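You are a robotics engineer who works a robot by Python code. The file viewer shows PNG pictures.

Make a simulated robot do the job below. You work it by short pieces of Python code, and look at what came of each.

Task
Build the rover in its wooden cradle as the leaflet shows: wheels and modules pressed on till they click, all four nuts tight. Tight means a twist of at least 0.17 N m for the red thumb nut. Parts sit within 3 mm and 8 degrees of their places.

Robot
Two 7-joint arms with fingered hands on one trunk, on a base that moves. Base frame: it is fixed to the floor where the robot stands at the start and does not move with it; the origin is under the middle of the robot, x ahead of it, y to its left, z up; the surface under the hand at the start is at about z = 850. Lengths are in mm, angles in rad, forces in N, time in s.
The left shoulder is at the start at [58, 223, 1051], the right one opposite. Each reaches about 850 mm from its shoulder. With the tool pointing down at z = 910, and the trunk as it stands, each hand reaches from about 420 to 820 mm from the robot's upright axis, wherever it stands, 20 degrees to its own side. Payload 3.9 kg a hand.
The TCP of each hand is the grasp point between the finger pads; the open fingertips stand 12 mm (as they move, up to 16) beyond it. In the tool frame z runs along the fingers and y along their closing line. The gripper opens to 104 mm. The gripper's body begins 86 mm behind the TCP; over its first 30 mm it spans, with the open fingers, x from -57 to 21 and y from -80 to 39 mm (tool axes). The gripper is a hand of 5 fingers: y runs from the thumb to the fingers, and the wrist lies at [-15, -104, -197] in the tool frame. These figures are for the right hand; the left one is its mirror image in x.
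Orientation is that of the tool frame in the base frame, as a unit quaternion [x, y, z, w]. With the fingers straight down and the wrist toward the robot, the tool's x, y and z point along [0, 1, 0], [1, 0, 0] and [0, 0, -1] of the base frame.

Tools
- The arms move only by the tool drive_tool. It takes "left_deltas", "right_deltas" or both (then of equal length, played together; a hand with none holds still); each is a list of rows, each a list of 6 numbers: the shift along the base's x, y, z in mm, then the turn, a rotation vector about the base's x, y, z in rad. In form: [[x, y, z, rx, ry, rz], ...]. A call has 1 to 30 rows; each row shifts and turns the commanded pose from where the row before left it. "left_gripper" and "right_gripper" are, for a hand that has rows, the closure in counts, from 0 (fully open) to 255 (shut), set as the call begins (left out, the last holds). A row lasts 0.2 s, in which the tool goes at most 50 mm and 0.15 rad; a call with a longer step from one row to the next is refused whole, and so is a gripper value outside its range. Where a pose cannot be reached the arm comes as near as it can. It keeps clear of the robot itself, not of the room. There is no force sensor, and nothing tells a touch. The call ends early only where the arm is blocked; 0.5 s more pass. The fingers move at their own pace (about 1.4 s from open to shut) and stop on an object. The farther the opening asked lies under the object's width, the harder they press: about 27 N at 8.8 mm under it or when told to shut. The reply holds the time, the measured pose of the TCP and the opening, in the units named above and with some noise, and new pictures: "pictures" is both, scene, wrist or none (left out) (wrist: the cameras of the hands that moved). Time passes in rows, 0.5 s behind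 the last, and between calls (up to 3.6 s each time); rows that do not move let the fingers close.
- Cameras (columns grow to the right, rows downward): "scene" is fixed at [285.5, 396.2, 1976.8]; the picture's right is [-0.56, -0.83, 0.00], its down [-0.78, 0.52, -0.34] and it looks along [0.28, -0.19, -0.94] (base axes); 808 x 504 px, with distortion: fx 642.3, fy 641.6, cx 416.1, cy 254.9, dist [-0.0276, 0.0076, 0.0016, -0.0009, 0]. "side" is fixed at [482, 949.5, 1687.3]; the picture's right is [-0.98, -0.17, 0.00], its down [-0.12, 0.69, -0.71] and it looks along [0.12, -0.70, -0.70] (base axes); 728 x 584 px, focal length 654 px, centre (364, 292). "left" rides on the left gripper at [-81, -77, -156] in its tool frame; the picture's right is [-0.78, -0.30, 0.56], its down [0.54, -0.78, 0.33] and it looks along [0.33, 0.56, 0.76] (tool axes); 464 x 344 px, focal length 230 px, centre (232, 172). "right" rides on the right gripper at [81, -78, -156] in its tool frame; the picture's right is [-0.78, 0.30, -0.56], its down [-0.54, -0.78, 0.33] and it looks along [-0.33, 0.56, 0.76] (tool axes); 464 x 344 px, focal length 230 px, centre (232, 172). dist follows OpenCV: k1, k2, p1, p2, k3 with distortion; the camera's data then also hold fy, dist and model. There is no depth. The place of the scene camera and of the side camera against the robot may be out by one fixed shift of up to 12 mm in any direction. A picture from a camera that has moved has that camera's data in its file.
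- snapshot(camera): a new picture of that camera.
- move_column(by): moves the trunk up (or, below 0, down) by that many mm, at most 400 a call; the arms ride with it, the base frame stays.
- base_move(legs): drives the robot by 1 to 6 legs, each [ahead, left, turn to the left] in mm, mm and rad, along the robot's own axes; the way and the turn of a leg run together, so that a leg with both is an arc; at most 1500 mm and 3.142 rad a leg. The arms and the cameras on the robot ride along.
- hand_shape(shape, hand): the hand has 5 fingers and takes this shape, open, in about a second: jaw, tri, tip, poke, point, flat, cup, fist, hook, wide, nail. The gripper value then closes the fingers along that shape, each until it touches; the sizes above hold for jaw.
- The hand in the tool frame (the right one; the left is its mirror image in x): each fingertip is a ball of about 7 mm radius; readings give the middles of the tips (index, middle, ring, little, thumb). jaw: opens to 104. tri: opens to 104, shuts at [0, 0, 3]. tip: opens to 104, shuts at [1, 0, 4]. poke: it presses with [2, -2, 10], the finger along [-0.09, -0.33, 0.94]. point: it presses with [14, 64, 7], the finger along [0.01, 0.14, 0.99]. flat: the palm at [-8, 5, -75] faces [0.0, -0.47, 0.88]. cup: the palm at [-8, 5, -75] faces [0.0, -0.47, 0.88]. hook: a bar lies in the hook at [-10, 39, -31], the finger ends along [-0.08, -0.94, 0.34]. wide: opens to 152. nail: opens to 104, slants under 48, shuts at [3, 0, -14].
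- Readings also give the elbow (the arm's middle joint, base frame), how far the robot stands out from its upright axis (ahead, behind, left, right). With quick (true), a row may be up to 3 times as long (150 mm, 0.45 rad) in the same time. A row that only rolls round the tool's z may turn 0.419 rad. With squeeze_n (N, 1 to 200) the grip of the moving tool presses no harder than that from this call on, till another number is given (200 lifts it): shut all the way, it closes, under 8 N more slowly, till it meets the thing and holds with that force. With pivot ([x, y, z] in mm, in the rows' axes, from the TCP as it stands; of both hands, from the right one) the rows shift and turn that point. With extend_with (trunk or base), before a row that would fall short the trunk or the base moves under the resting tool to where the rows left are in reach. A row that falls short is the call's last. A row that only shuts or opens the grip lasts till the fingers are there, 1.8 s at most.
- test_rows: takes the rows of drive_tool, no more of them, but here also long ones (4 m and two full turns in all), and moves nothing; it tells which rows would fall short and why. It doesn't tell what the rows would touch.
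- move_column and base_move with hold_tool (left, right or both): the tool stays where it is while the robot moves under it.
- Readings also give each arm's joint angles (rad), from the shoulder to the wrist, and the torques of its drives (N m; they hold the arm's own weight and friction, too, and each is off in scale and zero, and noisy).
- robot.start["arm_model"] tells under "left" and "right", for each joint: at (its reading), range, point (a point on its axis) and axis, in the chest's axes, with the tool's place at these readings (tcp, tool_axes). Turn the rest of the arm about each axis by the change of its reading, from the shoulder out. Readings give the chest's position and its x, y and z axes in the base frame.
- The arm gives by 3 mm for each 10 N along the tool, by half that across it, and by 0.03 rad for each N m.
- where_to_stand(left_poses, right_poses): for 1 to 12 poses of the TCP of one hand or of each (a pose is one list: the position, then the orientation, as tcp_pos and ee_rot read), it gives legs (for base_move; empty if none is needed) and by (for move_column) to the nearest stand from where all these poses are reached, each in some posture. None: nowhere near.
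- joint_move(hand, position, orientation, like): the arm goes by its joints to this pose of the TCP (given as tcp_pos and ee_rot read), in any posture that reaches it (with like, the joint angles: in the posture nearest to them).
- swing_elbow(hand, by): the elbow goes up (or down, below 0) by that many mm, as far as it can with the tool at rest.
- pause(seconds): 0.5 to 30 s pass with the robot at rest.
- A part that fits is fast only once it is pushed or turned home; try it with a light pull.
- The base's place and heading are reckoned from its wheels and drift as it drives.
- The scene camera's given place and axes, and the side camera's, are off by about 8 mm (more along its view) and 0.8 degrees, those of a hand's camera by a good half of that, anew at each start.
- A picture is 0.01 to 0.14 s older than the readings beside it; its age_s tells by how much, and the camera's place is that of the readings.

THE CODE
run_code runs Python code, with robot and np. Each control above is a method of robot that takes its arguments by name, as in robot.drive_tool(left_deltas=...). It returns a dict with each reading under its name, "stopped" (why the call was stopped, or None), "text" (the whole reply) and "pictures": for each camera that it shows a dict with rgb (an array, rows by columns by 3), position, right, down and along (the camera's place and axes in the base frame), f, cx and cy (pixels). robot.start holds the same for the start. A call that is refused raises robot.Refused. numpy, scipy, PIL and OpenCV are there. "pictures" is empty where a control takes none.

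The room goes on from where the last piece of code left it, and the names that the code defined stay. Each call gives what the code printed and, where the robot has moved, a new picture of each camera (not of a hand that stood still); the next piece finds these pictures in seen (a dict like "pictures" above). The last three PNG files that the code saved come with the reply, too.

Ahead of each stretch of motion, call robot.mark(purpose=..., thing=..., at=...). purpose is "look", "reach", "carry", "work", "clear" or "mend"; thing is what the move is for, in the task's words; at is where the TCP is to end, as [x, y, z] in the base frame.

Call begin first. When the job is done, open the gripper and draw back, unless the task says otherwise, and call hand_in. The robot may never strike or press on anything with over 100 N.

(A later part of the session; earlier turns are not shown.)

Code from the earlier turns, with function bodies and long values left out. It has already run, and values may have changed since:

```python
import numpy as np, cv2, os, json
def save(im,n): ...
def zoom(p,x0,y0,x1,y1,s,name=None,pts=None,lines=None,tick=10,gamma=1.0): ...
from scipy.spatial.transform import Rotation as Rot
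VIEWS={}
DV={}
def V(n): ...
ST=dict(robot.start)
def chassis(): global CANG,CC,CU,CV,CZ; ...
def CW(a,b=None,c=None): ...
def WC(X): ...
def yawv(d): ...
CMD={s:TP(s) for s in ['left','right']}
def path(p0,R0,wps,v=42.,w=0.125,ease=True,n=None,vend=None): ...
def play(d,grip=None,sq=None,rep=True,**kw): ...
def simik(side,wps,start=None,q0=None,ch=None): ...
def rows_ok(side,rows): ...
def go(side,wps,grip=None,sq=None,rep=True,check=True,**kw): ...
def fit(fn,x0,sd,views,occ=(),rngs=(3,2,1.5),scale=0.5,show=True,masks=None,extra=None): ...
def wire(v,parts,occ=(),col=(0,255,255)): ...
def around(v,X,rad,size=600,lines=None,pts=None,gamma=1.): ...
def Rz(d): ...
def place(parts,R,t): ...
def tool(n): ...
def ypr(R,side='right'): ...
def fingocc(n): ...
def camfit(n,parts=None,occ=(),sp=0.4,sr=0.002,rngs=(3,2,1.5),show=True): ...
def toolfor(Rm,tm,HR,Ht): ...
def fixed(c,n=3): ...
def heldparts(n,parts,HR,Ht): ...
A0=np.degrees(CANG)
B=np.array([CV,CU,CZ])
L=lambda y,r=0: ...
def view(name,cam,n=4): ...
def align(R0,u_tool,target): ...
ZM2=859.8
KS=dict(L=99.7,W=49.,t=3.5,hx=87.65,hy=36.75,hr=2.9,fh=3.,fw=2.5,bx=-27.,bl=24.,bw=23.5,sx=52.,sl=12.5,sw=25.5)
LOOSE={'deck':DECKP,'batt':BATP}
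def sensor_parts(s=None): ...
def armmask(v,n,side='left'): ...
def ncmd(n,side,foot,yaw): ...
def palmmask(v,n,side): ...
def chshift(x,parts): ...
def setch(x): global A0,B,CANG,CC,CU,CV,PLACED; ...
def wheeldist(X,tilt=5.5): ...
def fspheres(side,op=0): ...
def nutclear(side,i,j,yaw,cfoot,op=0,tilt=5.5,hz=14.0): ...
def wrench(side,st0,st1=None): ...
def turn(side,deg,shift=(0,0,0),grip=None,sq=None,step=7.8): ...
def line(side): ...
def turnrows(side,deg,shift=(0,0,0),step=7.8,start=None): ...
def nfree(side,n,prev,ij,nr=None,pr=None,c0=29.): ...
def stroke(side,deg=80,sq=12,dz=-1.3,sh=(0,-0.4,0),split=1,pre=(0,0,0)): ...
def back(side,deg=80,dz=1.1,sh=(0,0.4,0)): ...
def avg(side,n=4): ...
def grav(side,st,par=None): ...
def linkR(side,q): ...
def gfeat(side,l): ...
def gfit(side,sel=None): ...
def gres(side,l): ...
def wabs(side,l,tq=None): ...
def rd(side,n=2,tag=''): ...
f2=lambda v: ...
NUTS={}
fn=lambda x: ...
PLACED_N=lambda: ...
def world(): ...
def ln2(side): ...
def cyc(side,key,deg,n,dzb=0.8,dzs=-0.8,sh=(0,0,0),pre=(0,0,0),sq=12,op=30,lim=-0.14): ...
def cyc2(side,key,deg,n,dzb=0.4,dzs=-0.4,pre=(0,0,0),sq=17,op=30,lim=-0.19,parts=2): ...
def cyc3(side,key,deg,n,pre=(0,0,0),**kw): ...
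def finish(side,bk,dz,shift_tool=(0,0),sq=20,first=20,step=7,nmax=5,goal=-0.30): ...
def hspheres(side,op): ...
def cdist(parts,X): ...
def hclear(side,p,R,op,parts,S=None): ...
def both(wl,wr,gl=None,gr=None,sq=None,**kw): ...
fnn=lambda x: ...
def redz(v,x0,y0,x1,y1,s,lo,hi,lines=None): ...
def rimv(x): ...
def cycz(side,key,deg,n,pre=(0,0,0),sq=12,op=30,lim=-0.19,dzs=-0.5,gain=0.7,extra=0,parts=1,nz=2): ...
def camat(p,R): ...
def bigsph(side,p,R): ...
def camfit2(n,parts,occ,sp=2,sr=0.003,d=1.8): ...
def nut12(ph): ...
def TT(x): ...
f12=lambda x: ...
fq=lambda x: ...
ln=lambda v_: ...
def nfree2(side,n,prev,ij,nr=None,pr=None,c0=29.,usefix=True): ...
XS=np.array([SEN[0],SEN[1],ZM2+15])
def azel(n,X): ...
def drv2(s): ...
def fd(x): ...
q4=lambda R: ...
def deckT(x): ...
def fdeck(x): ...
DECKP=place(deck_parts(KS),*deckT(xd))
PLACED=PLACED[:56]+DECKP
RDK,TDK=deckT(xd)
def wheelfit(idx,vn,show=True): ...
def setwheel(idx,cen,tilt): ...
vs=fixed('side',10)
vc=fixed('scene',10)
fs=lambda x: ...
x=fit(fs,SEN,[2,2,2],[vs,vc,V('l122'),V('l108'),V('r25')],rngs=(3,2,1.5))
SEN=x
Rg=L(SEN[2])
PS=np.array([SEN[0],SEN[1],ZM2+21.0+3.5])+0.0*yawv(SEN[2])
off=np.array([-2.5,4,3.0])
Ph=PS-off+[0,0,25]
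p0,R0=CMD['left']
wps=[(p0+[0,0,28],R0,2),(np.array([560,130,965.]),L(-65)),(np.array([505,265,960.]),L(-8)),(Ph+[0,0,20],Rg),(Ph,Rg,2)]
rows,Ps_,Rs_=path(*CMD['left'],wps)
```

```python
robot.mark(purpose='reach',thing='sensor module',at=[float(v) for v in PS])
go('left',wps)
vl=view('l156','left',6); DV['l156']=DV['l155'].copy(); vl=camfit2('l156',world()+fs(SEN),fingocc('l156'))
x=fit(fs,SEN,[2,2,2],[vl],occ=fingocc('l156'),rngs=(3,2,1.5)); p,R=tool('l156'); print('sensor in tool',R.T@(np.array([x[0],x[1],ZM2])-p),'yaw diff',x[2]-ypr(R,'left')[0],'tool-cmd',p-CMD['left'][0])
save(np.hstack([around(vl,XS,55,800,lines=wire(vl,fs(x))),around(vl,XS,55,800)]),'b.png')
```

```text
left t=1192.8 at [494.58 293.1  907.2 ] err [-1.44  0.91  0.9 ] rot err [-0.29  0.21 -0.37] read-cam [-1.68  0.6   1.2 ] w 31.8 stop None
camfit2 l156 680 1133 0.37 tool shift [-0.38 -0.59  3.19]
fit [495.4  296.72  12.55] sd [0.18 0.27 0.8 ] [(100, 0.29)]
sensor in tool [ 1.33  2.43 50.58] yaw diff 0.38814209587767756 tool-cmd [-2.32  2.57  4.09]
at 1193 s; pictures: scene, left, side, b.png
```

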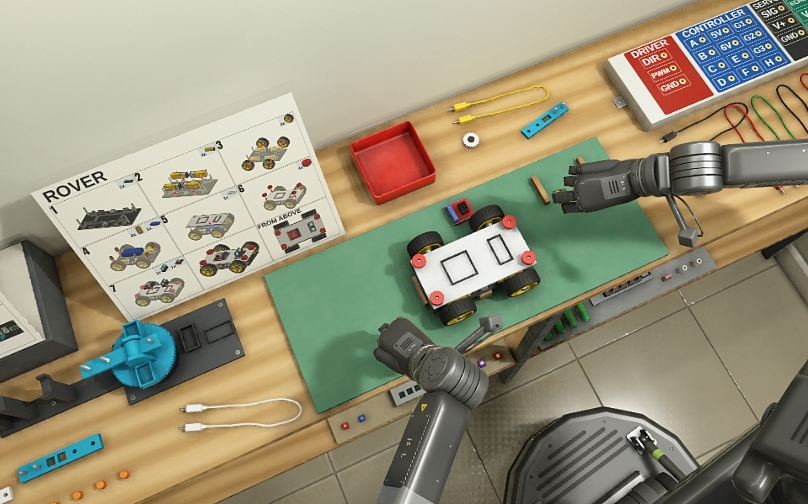

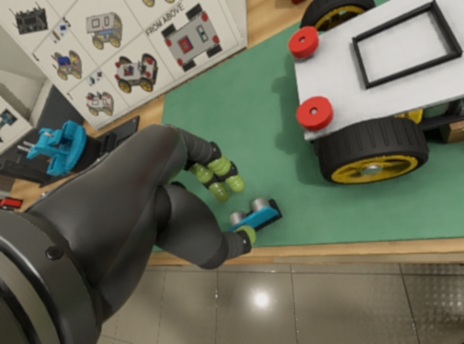

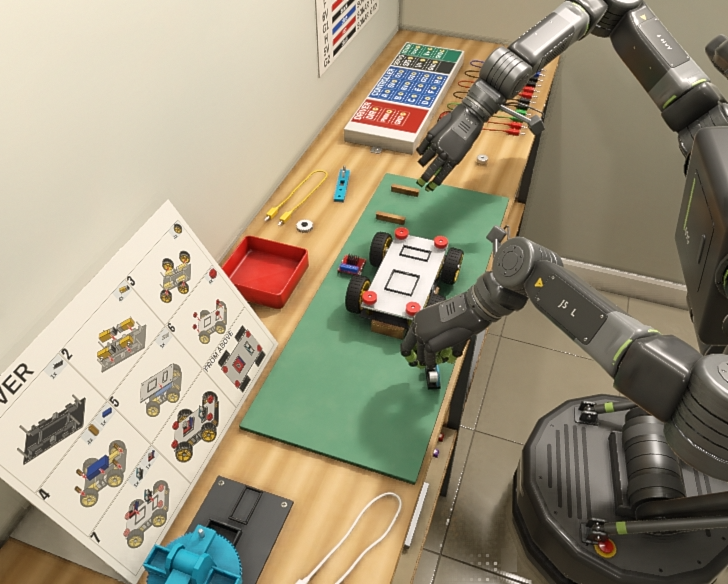

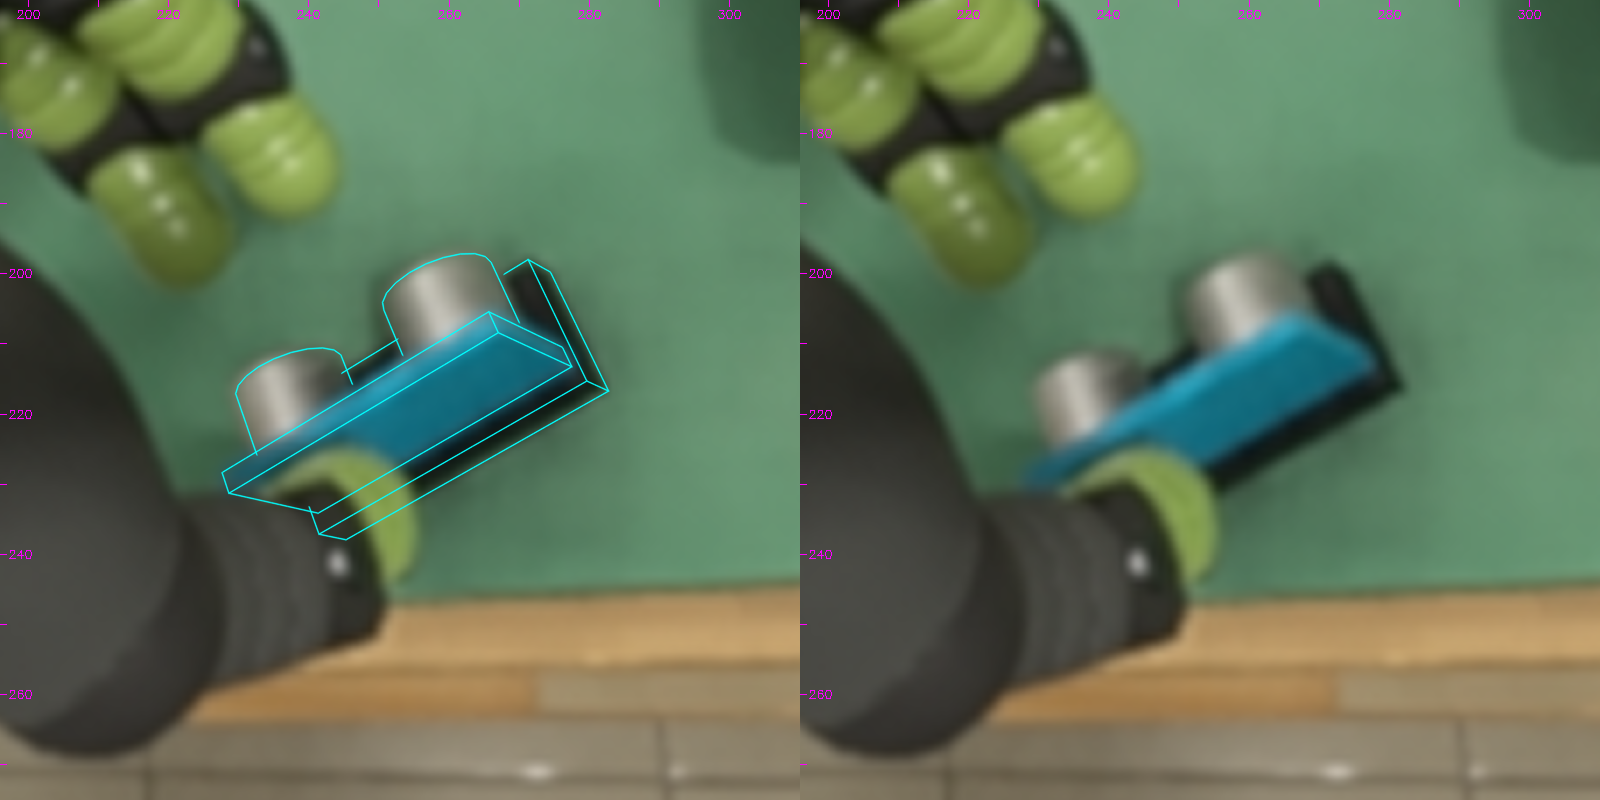

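```python
def chfit(vs_,masks=None):
    W0=world(); x=fit(lambda x:chshift(x,W0),[0,0,0],[2,2,1],vs_,rngs=(2,1.5,1.5),masks=masks); return x
def setall(x):
    global CC,CANG,CU,CV,B,A0,PLACED,DECKP,RDK,TDK
    D=Rz(x[2]); TDK=CC+np.r_[x[:2],0]@B+D@(TDK-CC); RDK=D@RDK
    PLACED=chshift(x,PLACED); DECKP=PLACED[56:70]
    for k in NUTS: NUTS[k]=chshift(x,NUTS[k])
    CC=CC+np.r_[x[:2],0]@B; CANG+=np.radians(x[2]); A0=np.degrees(CANG)
    CV=np.array([np.cos(CANG),np.sin(CANG),0]); CU=np.array([-np.sin(CANG),np.cos(CANG),0]); B=np.array([CV,CU,CZ])
vs=fixed('side',10); vc=fixed('scene',10)
xc=chfit([vs,vc],[armmask(vs,'l156'),armmask(vc,'l156')]); setall(xc); print(CC,A0)
VIEWS_FIX=[vs,vc]
def wheelfit2(idx,vs_,show=False):
    parts=PLACED[idx:idx+5]; c=parts[0].v.mean(0); others=[p for p in world() if not any(p is q for q in parts)]
    def fw_(x):
        D=Rot.from_rotvec(np.radians([0,x[3],x[4]])@B).as_matrix(); return [p.tf(D,c+x[:3]@B-D@c) for p in parts]
    x=fit(fw_,np.zeros(5),[1.5,1.5,1.5,3,3],vs_,occ=others,rngs=(2,1.5,1.5),show=show)
    pp=fw_(x); u=pp[1].v.mean(0)-pp[2].v.mean(0); u=B@u/np.linalg.norm(u)
    print('  centre',WC(pp[0].v.mean(0)).round(1),'tilt down %.1f toe %.1f'%(-np.degrees(np.arcsin(u[2])),np.degrees(np.arcsin(u[1])))); return pp
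view('r156','right',8); DV['r156']=DV['r155'].copy(); vr=camfit2('r156',world(),[])
for idx in (24,29,34,39): wheelfit2(idx,[vs,vc,vr],True)
p,R=CMD['left']; d=R@np.array([1.2,2.2,0]); d[2]=-25.8
go('left',[(p+d,Rz(0.4)@R,4)]); ln2('left')
vl=view('l157','left',6); DV['l157']=DV['l156'].copy(); vl=camfit2('l157',world(),fingocc('l157')+fs(x))
x=fit(fs,x,[2,2,2],[vl],occ=fingocc('l157'),rngs=(3,2,1.5)); p,R=tool('l157'); print('sensor in tool',R.T@(np.array([x[0],x[1],ZM2])-p),'yaw diff',x[2]-ypr(R,'left')[0],'tool-cmd',p-CMD['left'][0])
vs=fixed('side',6)
save(np.hstack([around(vl,XS,45,640,lines=wire(vl,fs(x))),around(vl,XS,45,640),around(vs,XS,45,640)]),'b.png')
```

```text
fit [ 0.63 -1.34  0.78] sd [0.06 0.07 0.05] [(938, 0.37), (1268, 0.25)]
[561.35 116.83 884.16] -9.05398326301895
camfit2 r156 840 1190 0.25 tool shift [-0.43  0.45  1.06]
fit [ 0.22  0.36 -0.64  1.15 -0.39] sd [0.31 0.26 0.26 0.8  0.72] [(64, 0.25), (67, 0.24), (90, 0.24)]
  centre [ 67.1 -60.9  10.4] tilt down 3.6 toe -0.4
fit [ 0.36  0.04 -0.69  0.95 -0.64] sd [0.32 0.29 0.32 0.91 0.63] [(75, 0.26), (70, 0.24), (58, 0.25)]
  centre [67.1 62.  10.3] tilt down 4.5 toe -0.5
fit [-0.01 -0.66 -0.39 -0.2   0.17] sd [0.11 0.29 0.3  0.26 0.27] [(85, 0.38), (82, 0.38), (122, 0.26)]
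  centre [-66.8 -61.9  10.7] tilt down 2.4 toe -0.2
fit [ 0.46  0.52 -1.12  1.41  0.66] sd [0.29 0.48 0.86 0.64 0.69] [(40, 0.25), (83, 0.39), (10, 0.62)]
  centre [-66.4  61.9  10.3] tilt down 0.8 toe -0.7
left t=1194.2 at [496.32 294.57 881.95] err [-1.57  0.73  1.45] rot err [-0.32  0.32 -0.32] read-cam [-0.62  0.53  1.25] w 31.8 stop None
1194.2 13 F [ 1.6  0.5 -1.8] tz -0.03 w 31.8 tips [ -8.9  21.9   7.9  21.2  -0.2 -22.5] err [-1.7  0.5  1.4] 
camfit2 l157 680 989 0.37 tool shift [-0.53  0.05  2.66]
fit [494.71 296.82  12.56] sd [0.19 0.24 0.82] [(98, 0.36)]
sensor in tool [ 0.04 -0.31 24.81] yaw diff -0.48349770587434904 tool-cmd [-2.61  3.04  4.11]
at 1194 s; pictures: scene, left, side, b.png
```

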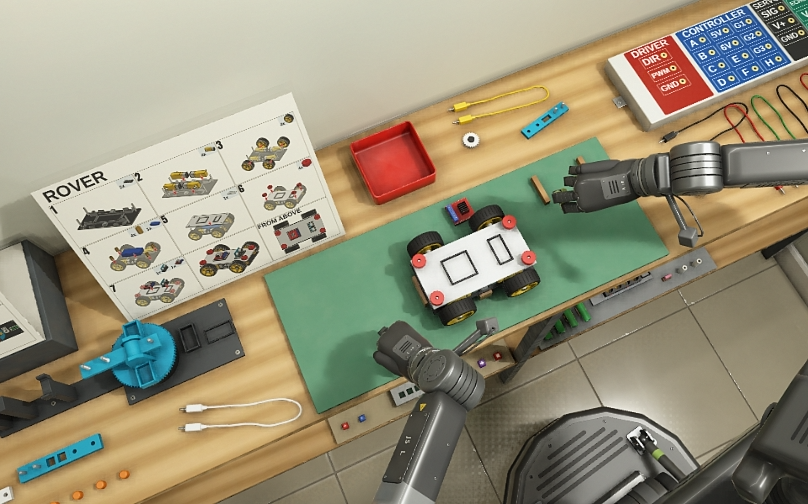

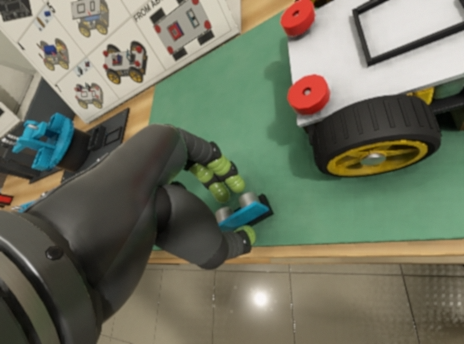

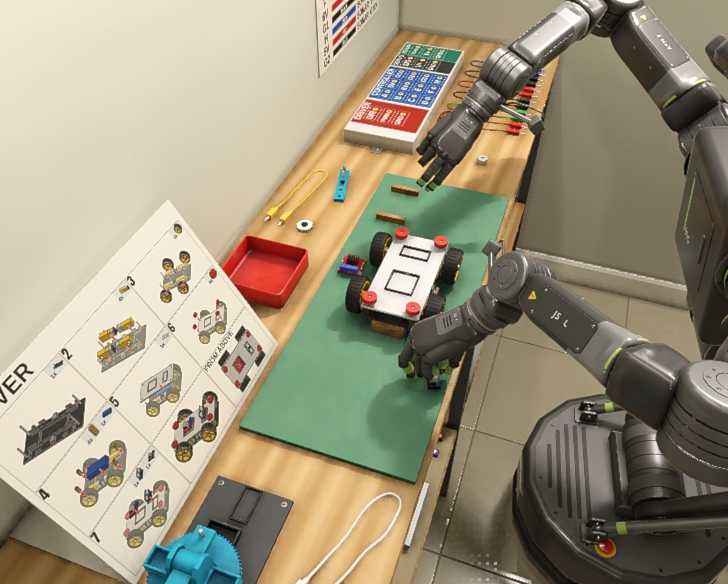

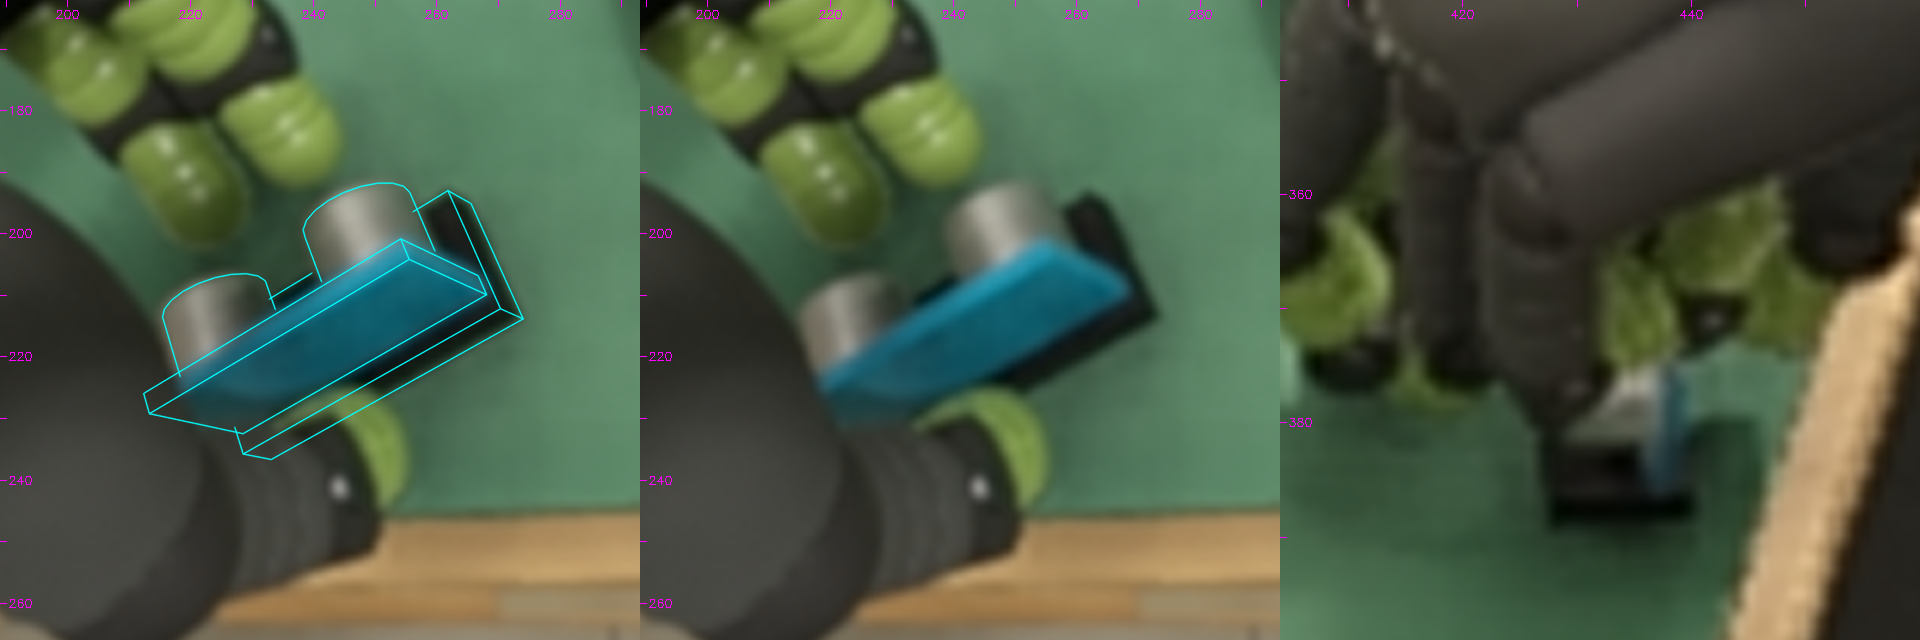

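```python
play({'left':np.zeros((6,6))},{'left':255},10,rep=False); ln2('left'); print(ST['left_fingertips'])
LOOSE.pop('sensor',None)
def mfit(partsfn,Rm,tm,views,occ,sd,masks=None,piv=15.,rngs=(3,2,1.5),show=True):
    mid=tm+piv*Rm[:,2]
    def TT(x): Rn=Rot.from_rotvec(np.radians(x[3:6])@B).as_matrix()@Rm; return Rn,mid+x[:3]@B-piv*Rn[:,2]
    x=fit(lambda x:place(partsfn(),*TT(x)),np.zeros(6),sd,views,occ=occ,masks=masks,rngs=rngs,show=show); return TT(x)
vl=view('l158','left',6); DV['l158']=DV['l157'].copy(); vl=camfit('l158',parts=world(),occ=fingocc('l158')+fs(x),sp=1,sr=0.002); vs=fixed('side',6)
Rm,tm=mfit(sensor_parts,Rz(x[2]),np.array([x[0],x[1],ZM2]),[vl],fingocc('l158'),[2,2,0.5,4,4,3]); p,R=tool('l158'); HR=R.T@Rm; Ht=R.T@(tm-p)
print('in hand',Ht,'tilt',np.degrees(Rm[:2,2]),'yaw',np.degrees(np.arctan2(Rm[1,0],Rm[0,0])))
sp_=place(sensor_parts(),Rm,tm)
save(np.hstack([around(vl,XS,45,640,lines=wire(vl,sp_)),around(vl,XS,45,640),around(vs,XS,45,640,lines=wire(vs,sp_))]),'b.png')
```

```text
1196.4 13 F [ 0.   0.1 -0.6] tz 0.03 w 9.1 tips [ -8.9  10.3   9.   10.    0.7 -14.8] err [-1.6  0.7  1.7] 
[[-8.9, 10.3, 4.1], [9.0, 10.0, 3.7], [25.0, -7.3, -62.6], [37.0, -6.5, -69.1], [0.7, -14.8, 3.0]]
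camfit l158 981 med 0.36 tool shift [-0.19 -0.13  1.84]
fit [-0.41 -0.91 -0.08  2.46  0.57  0.54] sd [0.31 0.31 0.49 1.14 0.76 1.08] [(76, 0.25)]
in hand [ 0.18 -1.4  24.34] tilt [ 0.18 -2.51] yaw 13.083149964365493
at 1196 s; pictures: scene, left, side, b.png
```

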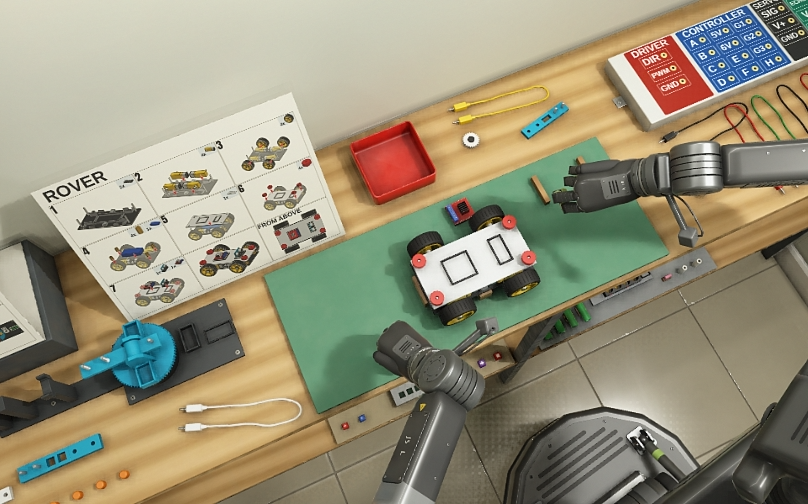

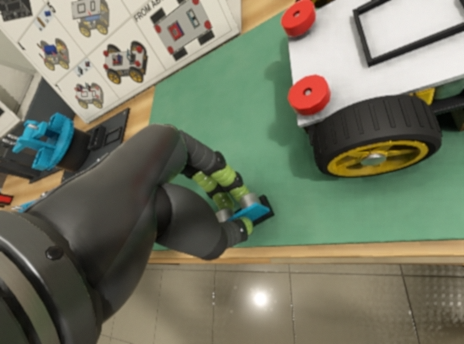

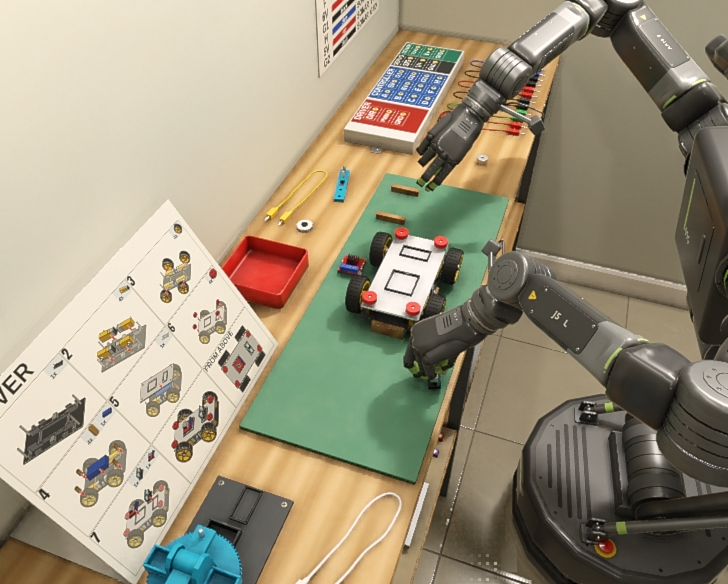

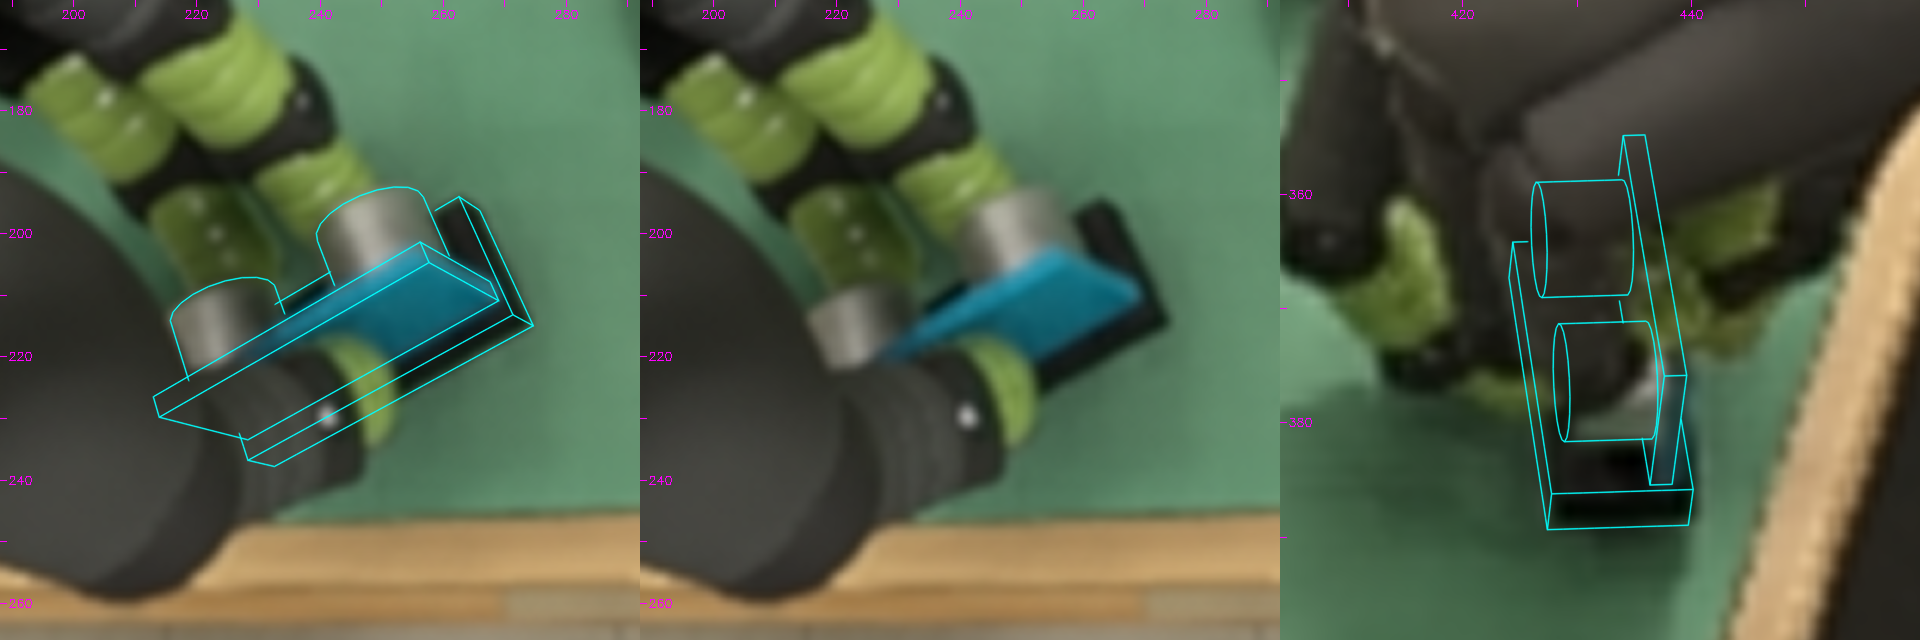

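```python
p,R=tool('l158'); Rm=Rz(12.9); HR=R.T@Rm; Ht=np.array([0.0,-1.3,24.3])
RS=RDK.copy(); TS=TDK+RDK@np.array([KS['sx'],0,0])      # sensor's place: x along deck x (eyes outward)
print(WC(TS),np.degrees(np.arctan2(RS[1,0],RS[0,0])))
RS=Rz(np.degrees(np.arctan2(RS[1,0],RS[0,0])))
Pt,Rt=toolfor(RS,TS+[0,0,11.5],HR,Ht); pc,Rc=VIEWS['l158']['cmd']; dR=Rc@R.T; off=np.array([-2.5,4.5,3.5])
P1=Pt-off; R1=Rt; print(ypr(Rt,'left'),ypr(Rc,'left'),ypr(R,'left'))
R1=L(ypr(Rt,'left')[0])
p0,R0=CMD['left']
wps=[(p0+[0,0,25],R0,3),(p0+[4,-8,75],L(3)),(np.array([530,170,975.]),L(-50)),(P1+[-2,8,16],L(-95)),(P1,R1,3)]
simik('left',wps); rows,Ps_,Rs_=path(*CMD['left'],wps); print(len(rows),rows_ok('left',rows))
corn=np.array([[i*9.7,j*22.6,0] for i in(-1,0,1) for j in(-1,-.5,0,.5,1)])
print([round(cdist(world(),p_+off+(Ht+corn@HR.T)@R_.T).min(),1) for p_,R_ in zip(Ps_,Rs_)])
```

```text
[ -0.04 -50.9   27.16] -99.125480048651
[-98.89   0.45  -0.1 ] [13.32 -0.   -0.  ] [13.13  0.45 -0.1 ]
[498. 294. 906.] q [ 2.35  1.   -2.14  2.09  1.19 -1.2   1.38] err 0.0 0.000 elbow [ 208.  519. 1153.] wrist [ 393.  284. 1103.]
[502. 286. 956.] q [ 2.43  1.02 -2.08  2.03  1.36 -1.17  1.09] err 0.0 0.000 elbow [ 196.  522. 1164.] wrist [ 397.  295. 1153.]
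[530. 170. 975.] q [ 2.22  0.8  -1.86  1.7   1.92 -0.95 -0.02] err 0.0 0.000 elbow [ 262.  475. 1159.] wrist [ 474.  260. 1172.]
[554.  69. 960.] q [ 1.96  0.41 -1.63  1.17  2.26 -1.28 -0.94] err 0.0 0.000 elbow [ 347.  364. 1120.] wrist [ 578.  171. 1157.]
[556.  61. 944.] q [ 1.93  0.37 -1.62  1.12  2.27 -1.31 -1.02] err 0.0 0.000 elbow [ 353.  352. 1110.] wrist [ 586.  161. 1141.]
23 every row is in reach
[np.float64(39.1), np.float64(39.1), np.float64(38.9), np.float64(38.5), np.float64(37.7), np.float64(36.3), np.float64(33.8), np.float64(31.2), np.float64(24.1), np.float64(21.7), np.float64(17.3), np.float64(18.1), np.float64(18.3), np.float64(21.5), np.float64(25.4), np.float64(30.1), np.float64(33.4), np.float64(28.1), np.float64(26.1), np.float64(23.0), np.float64(20.4), np.float64(15.5), np.float64(9.8), np.float64(7.1)]
at 1196 s; pictures: scene, side
```

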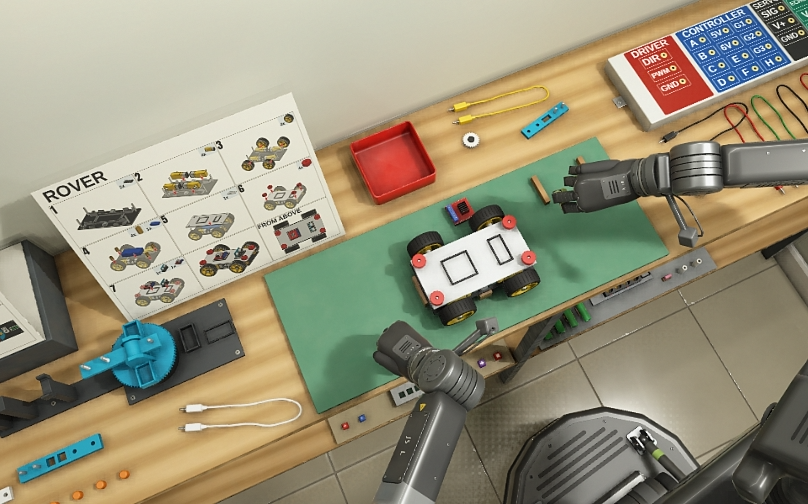

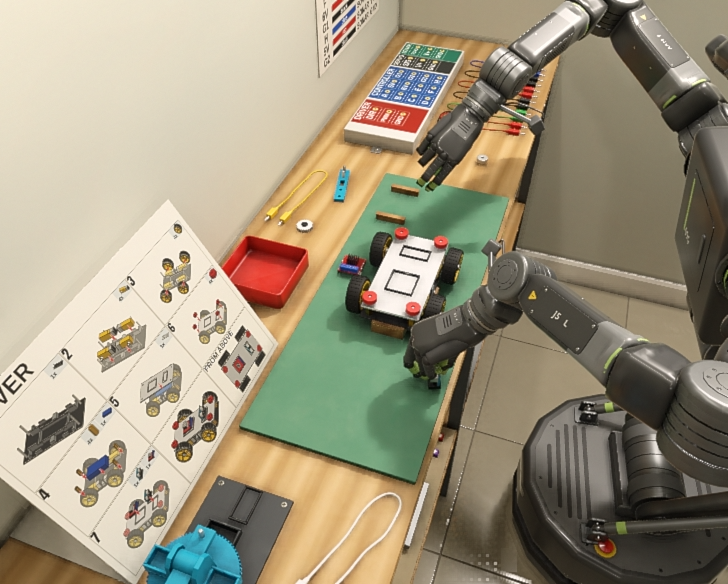

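```python
robot.mark(purpose='carry',thing='sensor module',at=[float(v) for v in P1+[0,0,-11.5]])
go('left',wps)
def mmeas(partsfn,Rt,Tt,n,prev,nr,pr,sd=[1.5,1.5,1.5,3,3,2],fx=False,rad=42,piv=15.,rngs=(3,2,1.5)):
    global HR,Ht
    view(n,'left',n=6); DV[n]=DV[prev].copy(); hp=heldparts(n,partsfn(),HR,Ht)
    v=camfit2(n,world(),fingocc(n)+hp,d=2.0); hp=heldparts(n,partsfn(),HR,Ht)
    view(nr,'right',n=6); DV[nr]=DV[pr].copy(); vo=camfit(nr,parts=world(),occ=fingocc(n)+hp,sp=1.5,sr=0.003)
    fxs=[fixed('side',6),fixed('scene',6)]; vs=[v,vo]+(fxs if fx else []); mm=[None,None]+([palmmask(q,n,'left') for q in fxs] if fx else [])
    p,R=tool(n); Rm,tm=mfit(partsfn,R@HR,p+R@Ht,vs,fingocc(n)+world(),sd,mm,piv=piv,rngs=rngs); HR=R.T@Rm; Ht=R.T@(tm-p)
    e=B@(tm-Tt); er=np.degrees(B@Rot.from_matrix(Rm@Rt.T).as_rotvec())
    print('off',e.round(2),'rot',er.round(2),'tool-cmd',(B@(p-CMD['left'][0])).round(1),'in hand',Ht.round(1),'w',ST['left_width'])
    pp=place(partsfn(),Rm,tm); ln=lambda v_:wire(v_,pp)+wire(v_,DECKP,pp,col=(255,0,255)); vs=[v,vo,fxs[0]]
    save(np.vstack([np.hstack([around(v_,tm+[0,0,8],rad,620,lines=ln(v_),gamma=.75) for v_ in vs]),np.hstack([around(v_,tm+[0,0,8],rad,620,gamma=.75) for v_ in vs])]),'b.png'); return Rm,tm,e,er
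Rm,tm,e,er=mmeas(sensor_parts,RS,TS,'l159','l155','r157','r156',sd=[2,2,2,4,4,3])
```

```text
left t=1201.9 at [554.62  62.3  944.11] err [-0.99  1.71  0.5 ] rot err [ 0.02  0.39 -0.22] read-cam [-1.02 -1.    0.89] w 10.1 stop None
camfit2 l159 786 1049 0.25 tool shift [-1.15 -0.05  2.28]
camfit r157 964 med 0.26 tool shift [1.57 0.21 0.78]
fit [-0.23  0.37 -0.03  1.52 -1.08  1.24] sd [0.18 0.2  0.22 0.67 0.83 0.88] [(70, 0.23), (73, 0.24)]
off [ 0.46  0.16 10.74] rot [ 0.91 -0.82  1.01] tool-cmd [-2.7  3.7  2.8] in hand [ 0.  -2.1 24.3] w 10.1
at 1202 s; pictures: scene, left, side, b.png
```

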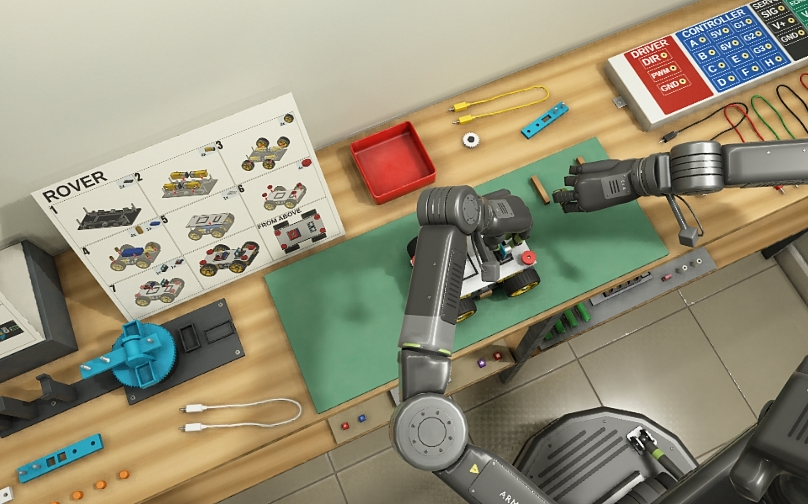

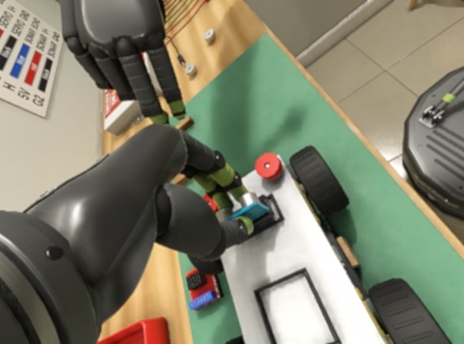

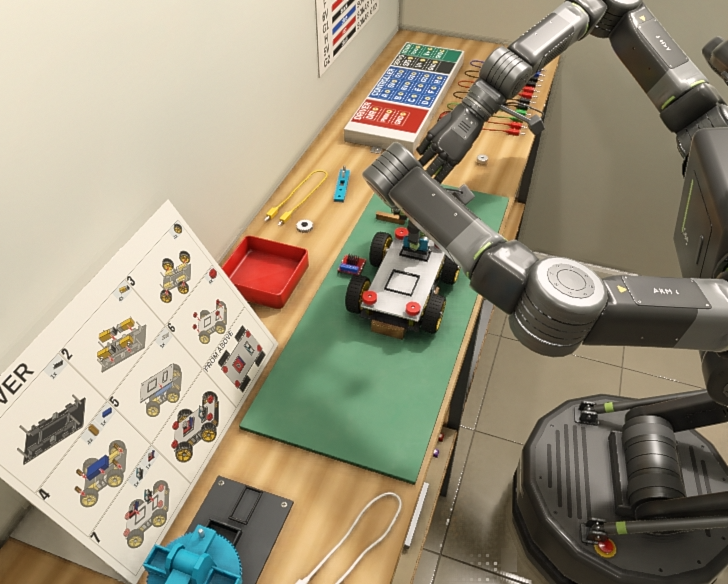

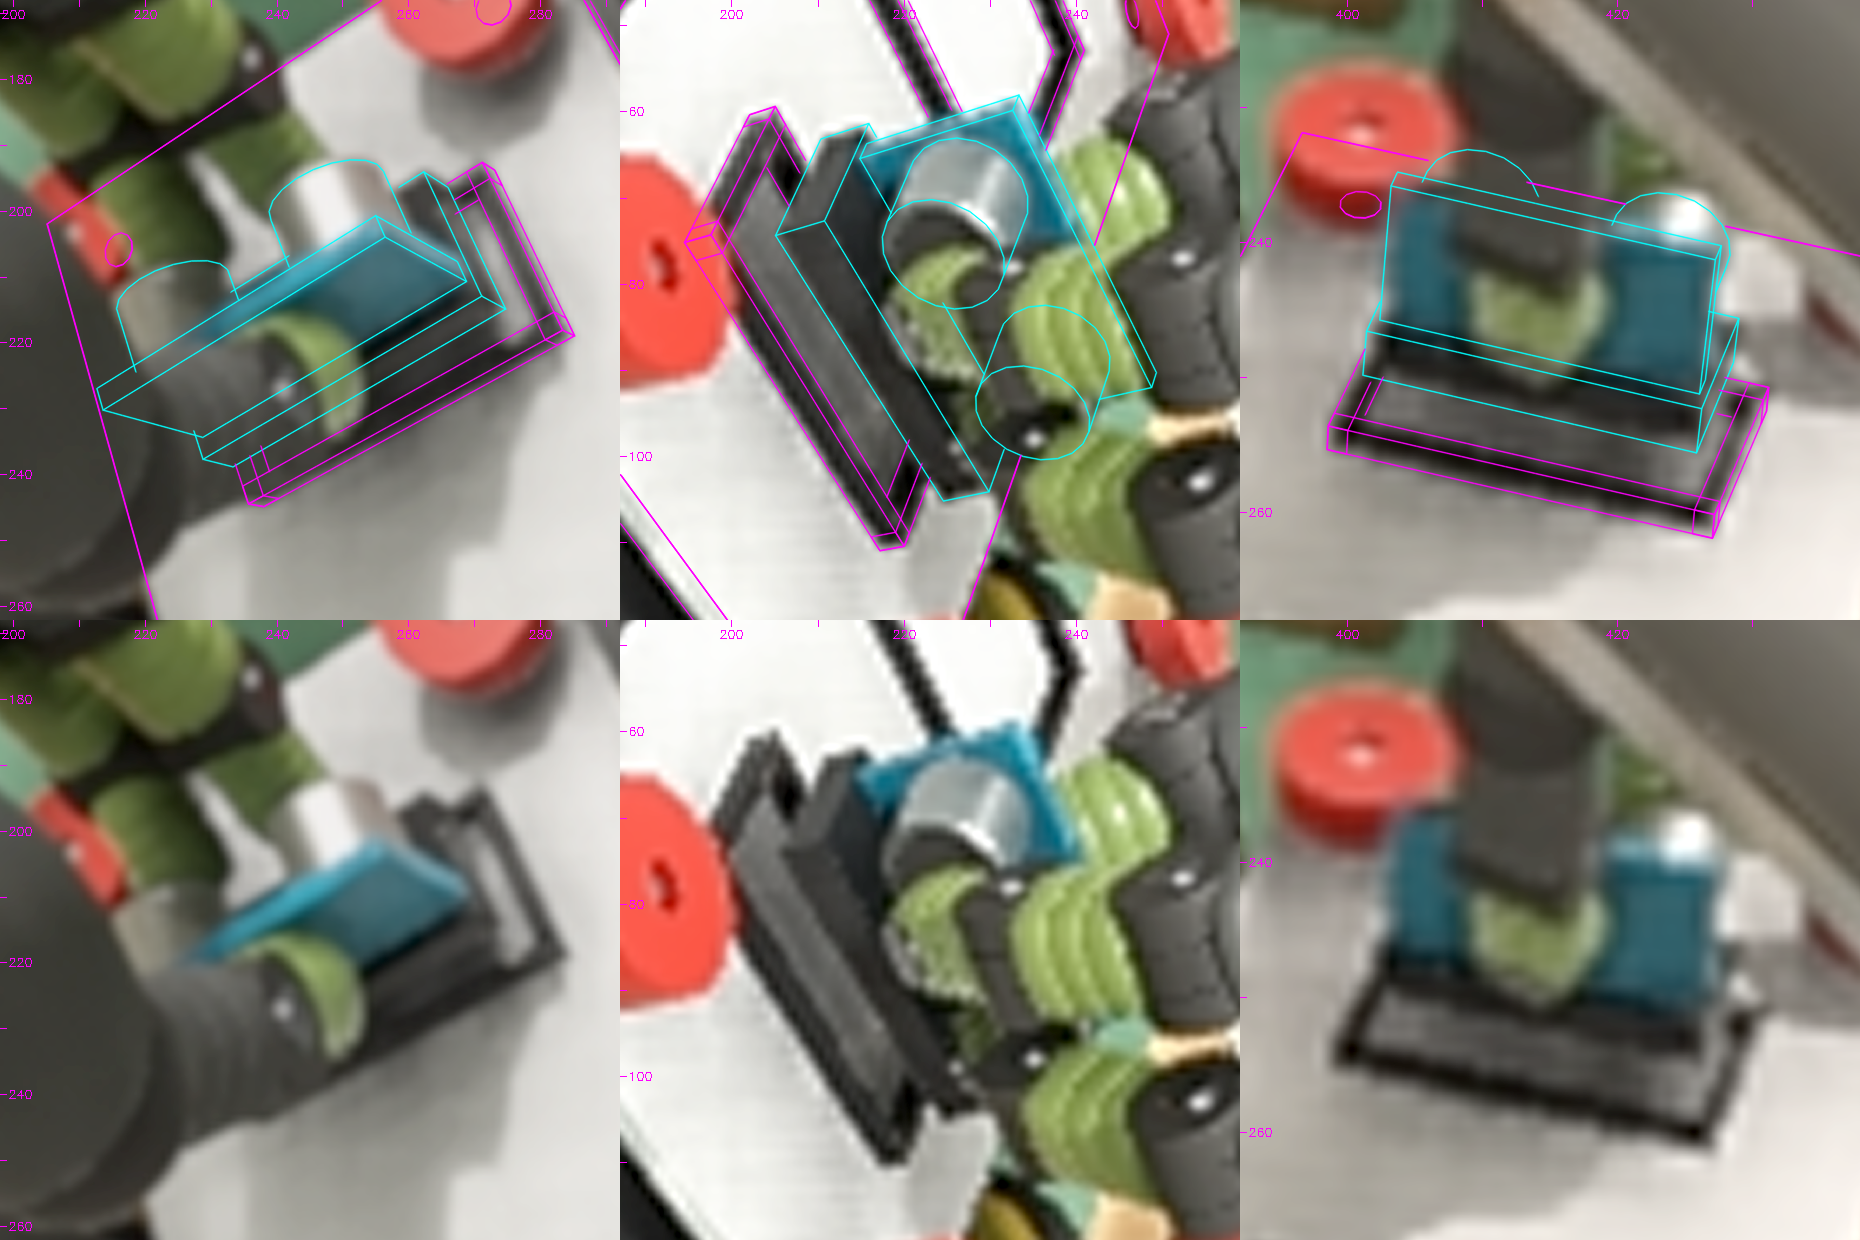

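```python
import inspect
p0,R0=CMD['left']
dR=Rot.from_rotvec(np.radians([-0.5,0.5,-1.0])@B).as_matrix()
pn=tm+dR@(p0-tm)+np.array([-0.4,-0.15,-5.2])@B
robot.mark(purpose='carry',thing='sensor module',at=(pn-[0,0,5]).tolist())
go('left',[(pn,dR@R0,3)],rep=False); ln2('left')
Rm,tm,e,er=mmeas(sensor_parts,RS,TS,'l160','l159','r158','r157')
```

```text
1203.0 -100 F [ 0.3 -0.2 -0.7] tz 0.01 w 10.1 tips [ -9.4  11.2   9.   10.   -0.6 -15.2] err [-1.5  1.9  3.8] 
camfit2 l160 801 1043 0.25 tool shift [-1.38  0.73  0.33]
camfit r158 932 med 0.26 tool shift [1.59 0.18 0.73]
fit [ 0.15 -0.   -0.05  0.13 -0.6   0.26] sd [0.2  0.21 0.26 0.67 0.95 0.87] [(65, 0.29), (63, 0.2)]
off [-0.19  1.1   6.88] rot [ 0.61 -1.23  0.59] tool-cmd [-3.3  4.8  4.2] in hand [ 0.4 -2.1 24.4] w 10.1
at 1203 s; pictures: scene, left, side, b.png
```

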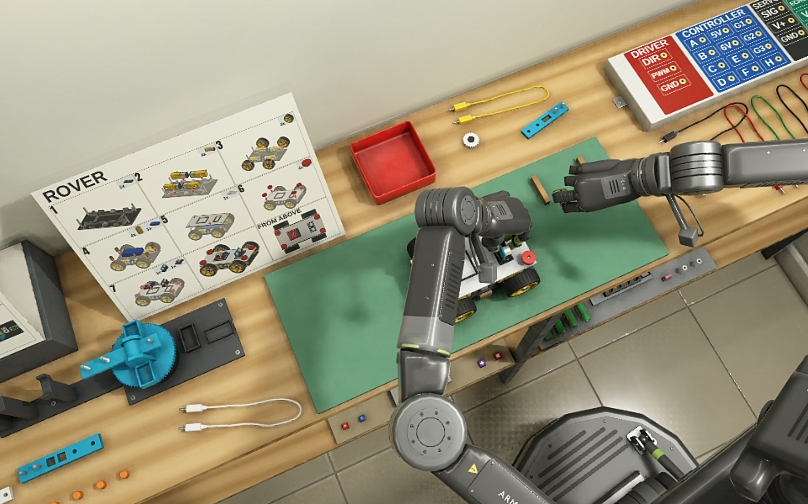

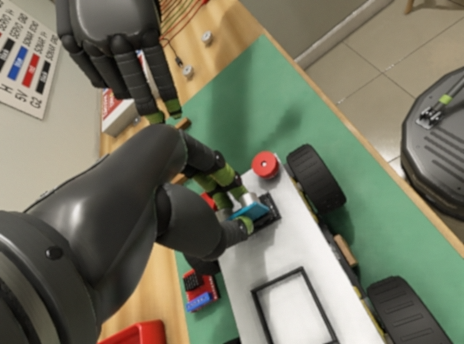

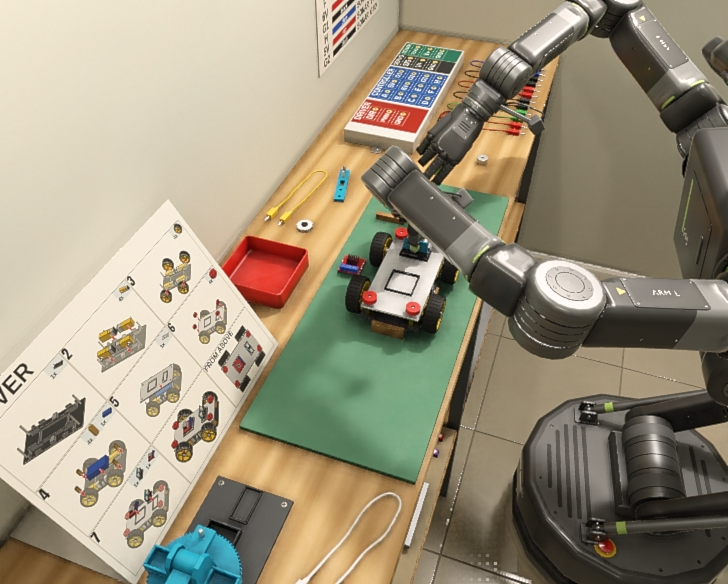

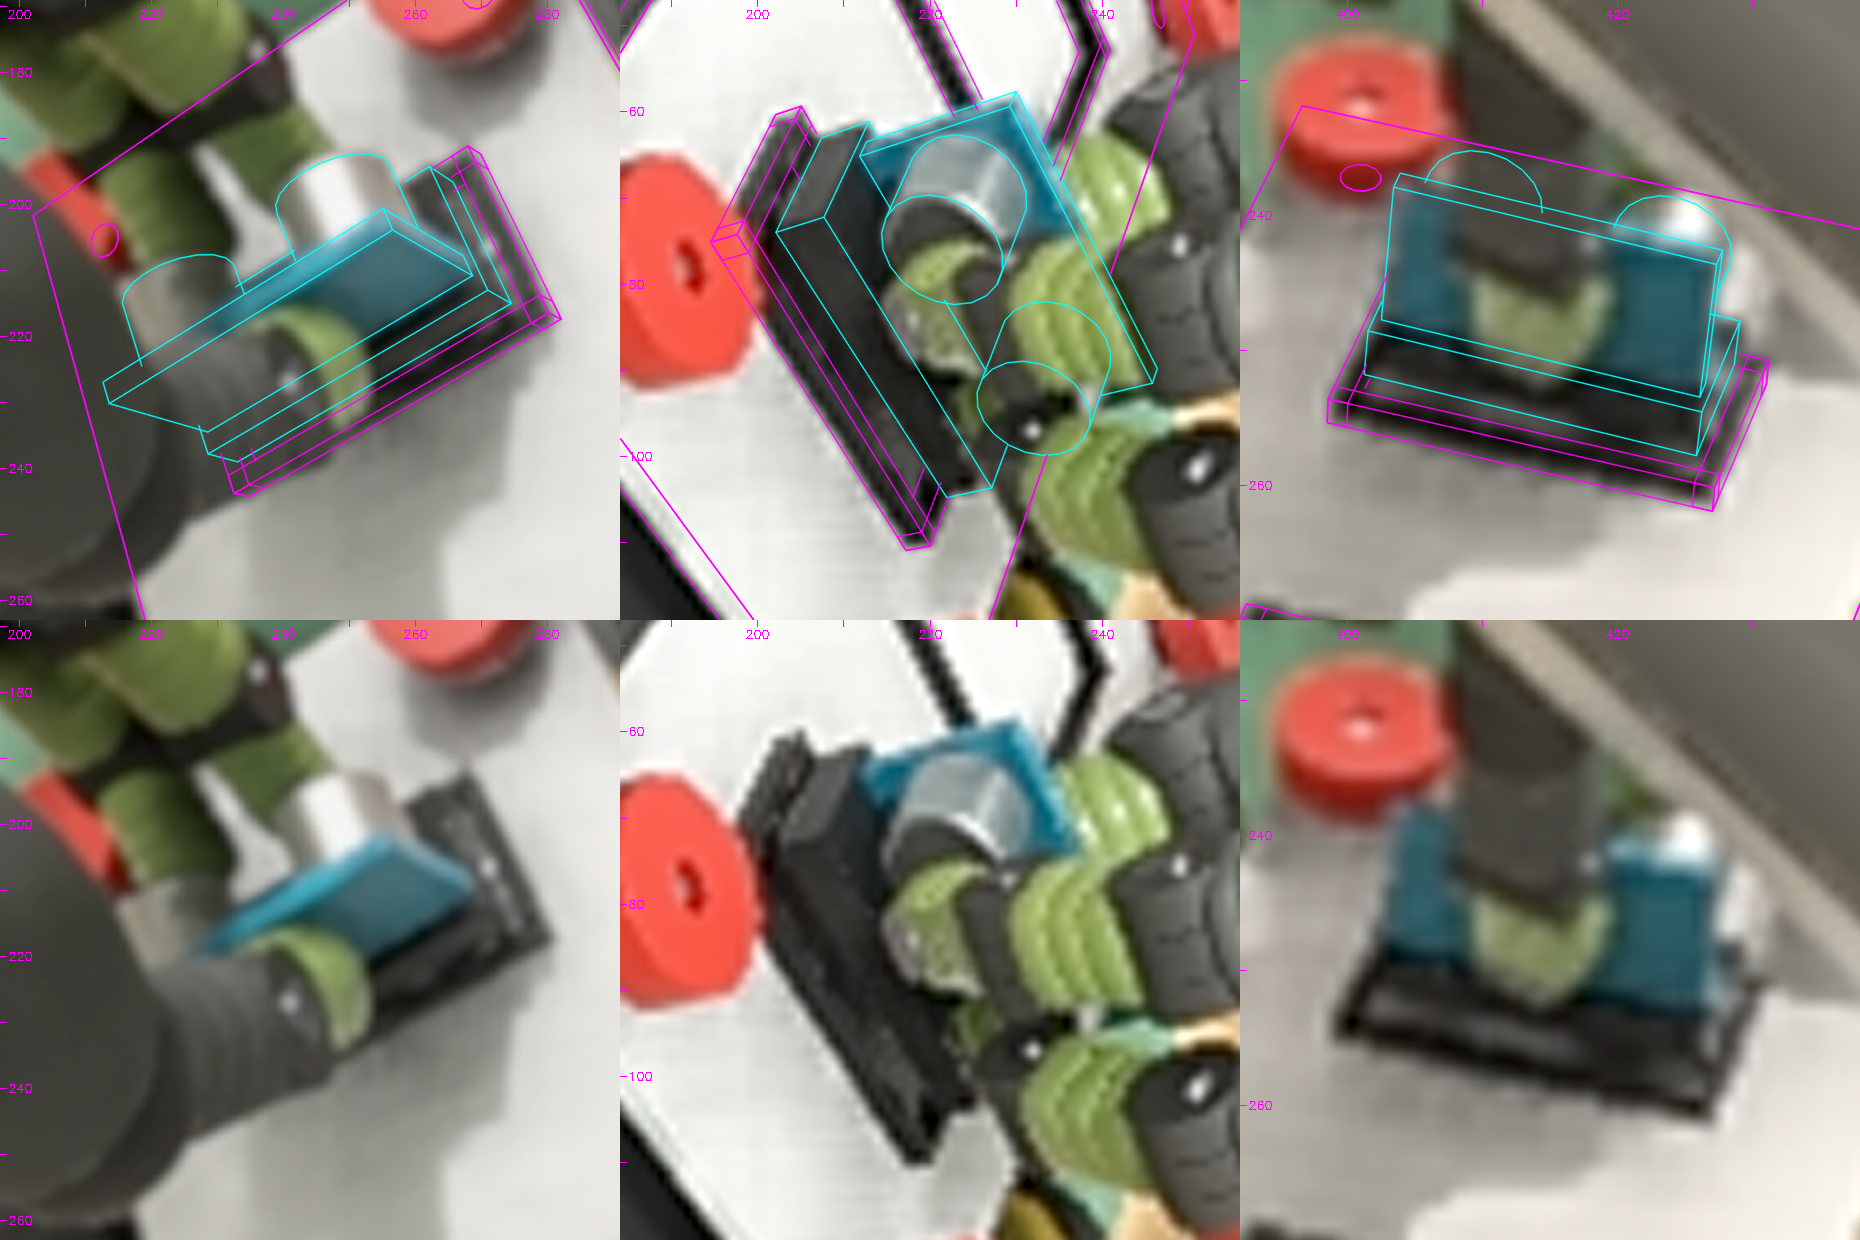

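```python
p0,R0=CMD['left']
go('left',[(p0+np.array([0.15,-1.0,-1.2])@B,R0,1),(p0+np.array([0.15,-1.1,-4.2])@B,R0,2)],rep=False); ln2('left')
Rm,tm,e,er=mmeas(sensor_parts,RS,TS,'l161','l160','r159','r158')
```

```text
1204.2 -100 F [-0.1 -0.   0. ] tz 0.10 w 10.2 tips [ -9.4  11.2   9.   10.   -0.6 -15.2] err [-0.3  2.   1.1] 
camfit2 l161 778 1040 0.25 tool shift [-1.99  0.93  1.92]
camfit r159 956 med 0.27 tool shift [1.65 0.1  0.83]
fit [-0.3  -0.33 -0.53 -0.23  1.69 -0.17] sd [0.2  0.37 0.35 0.97 1.21 1.16] [(61, 0.3), (48, 0.31)]
off [-0.21 -0.18  1.04] rot [0.4  0.43 0.38] tool-cmd [-2.7  5.   3.1] in hand [-0.4 -1.7 24.9] w 10.2
at 1204 s; pictures: scene, left, side, b.png
```

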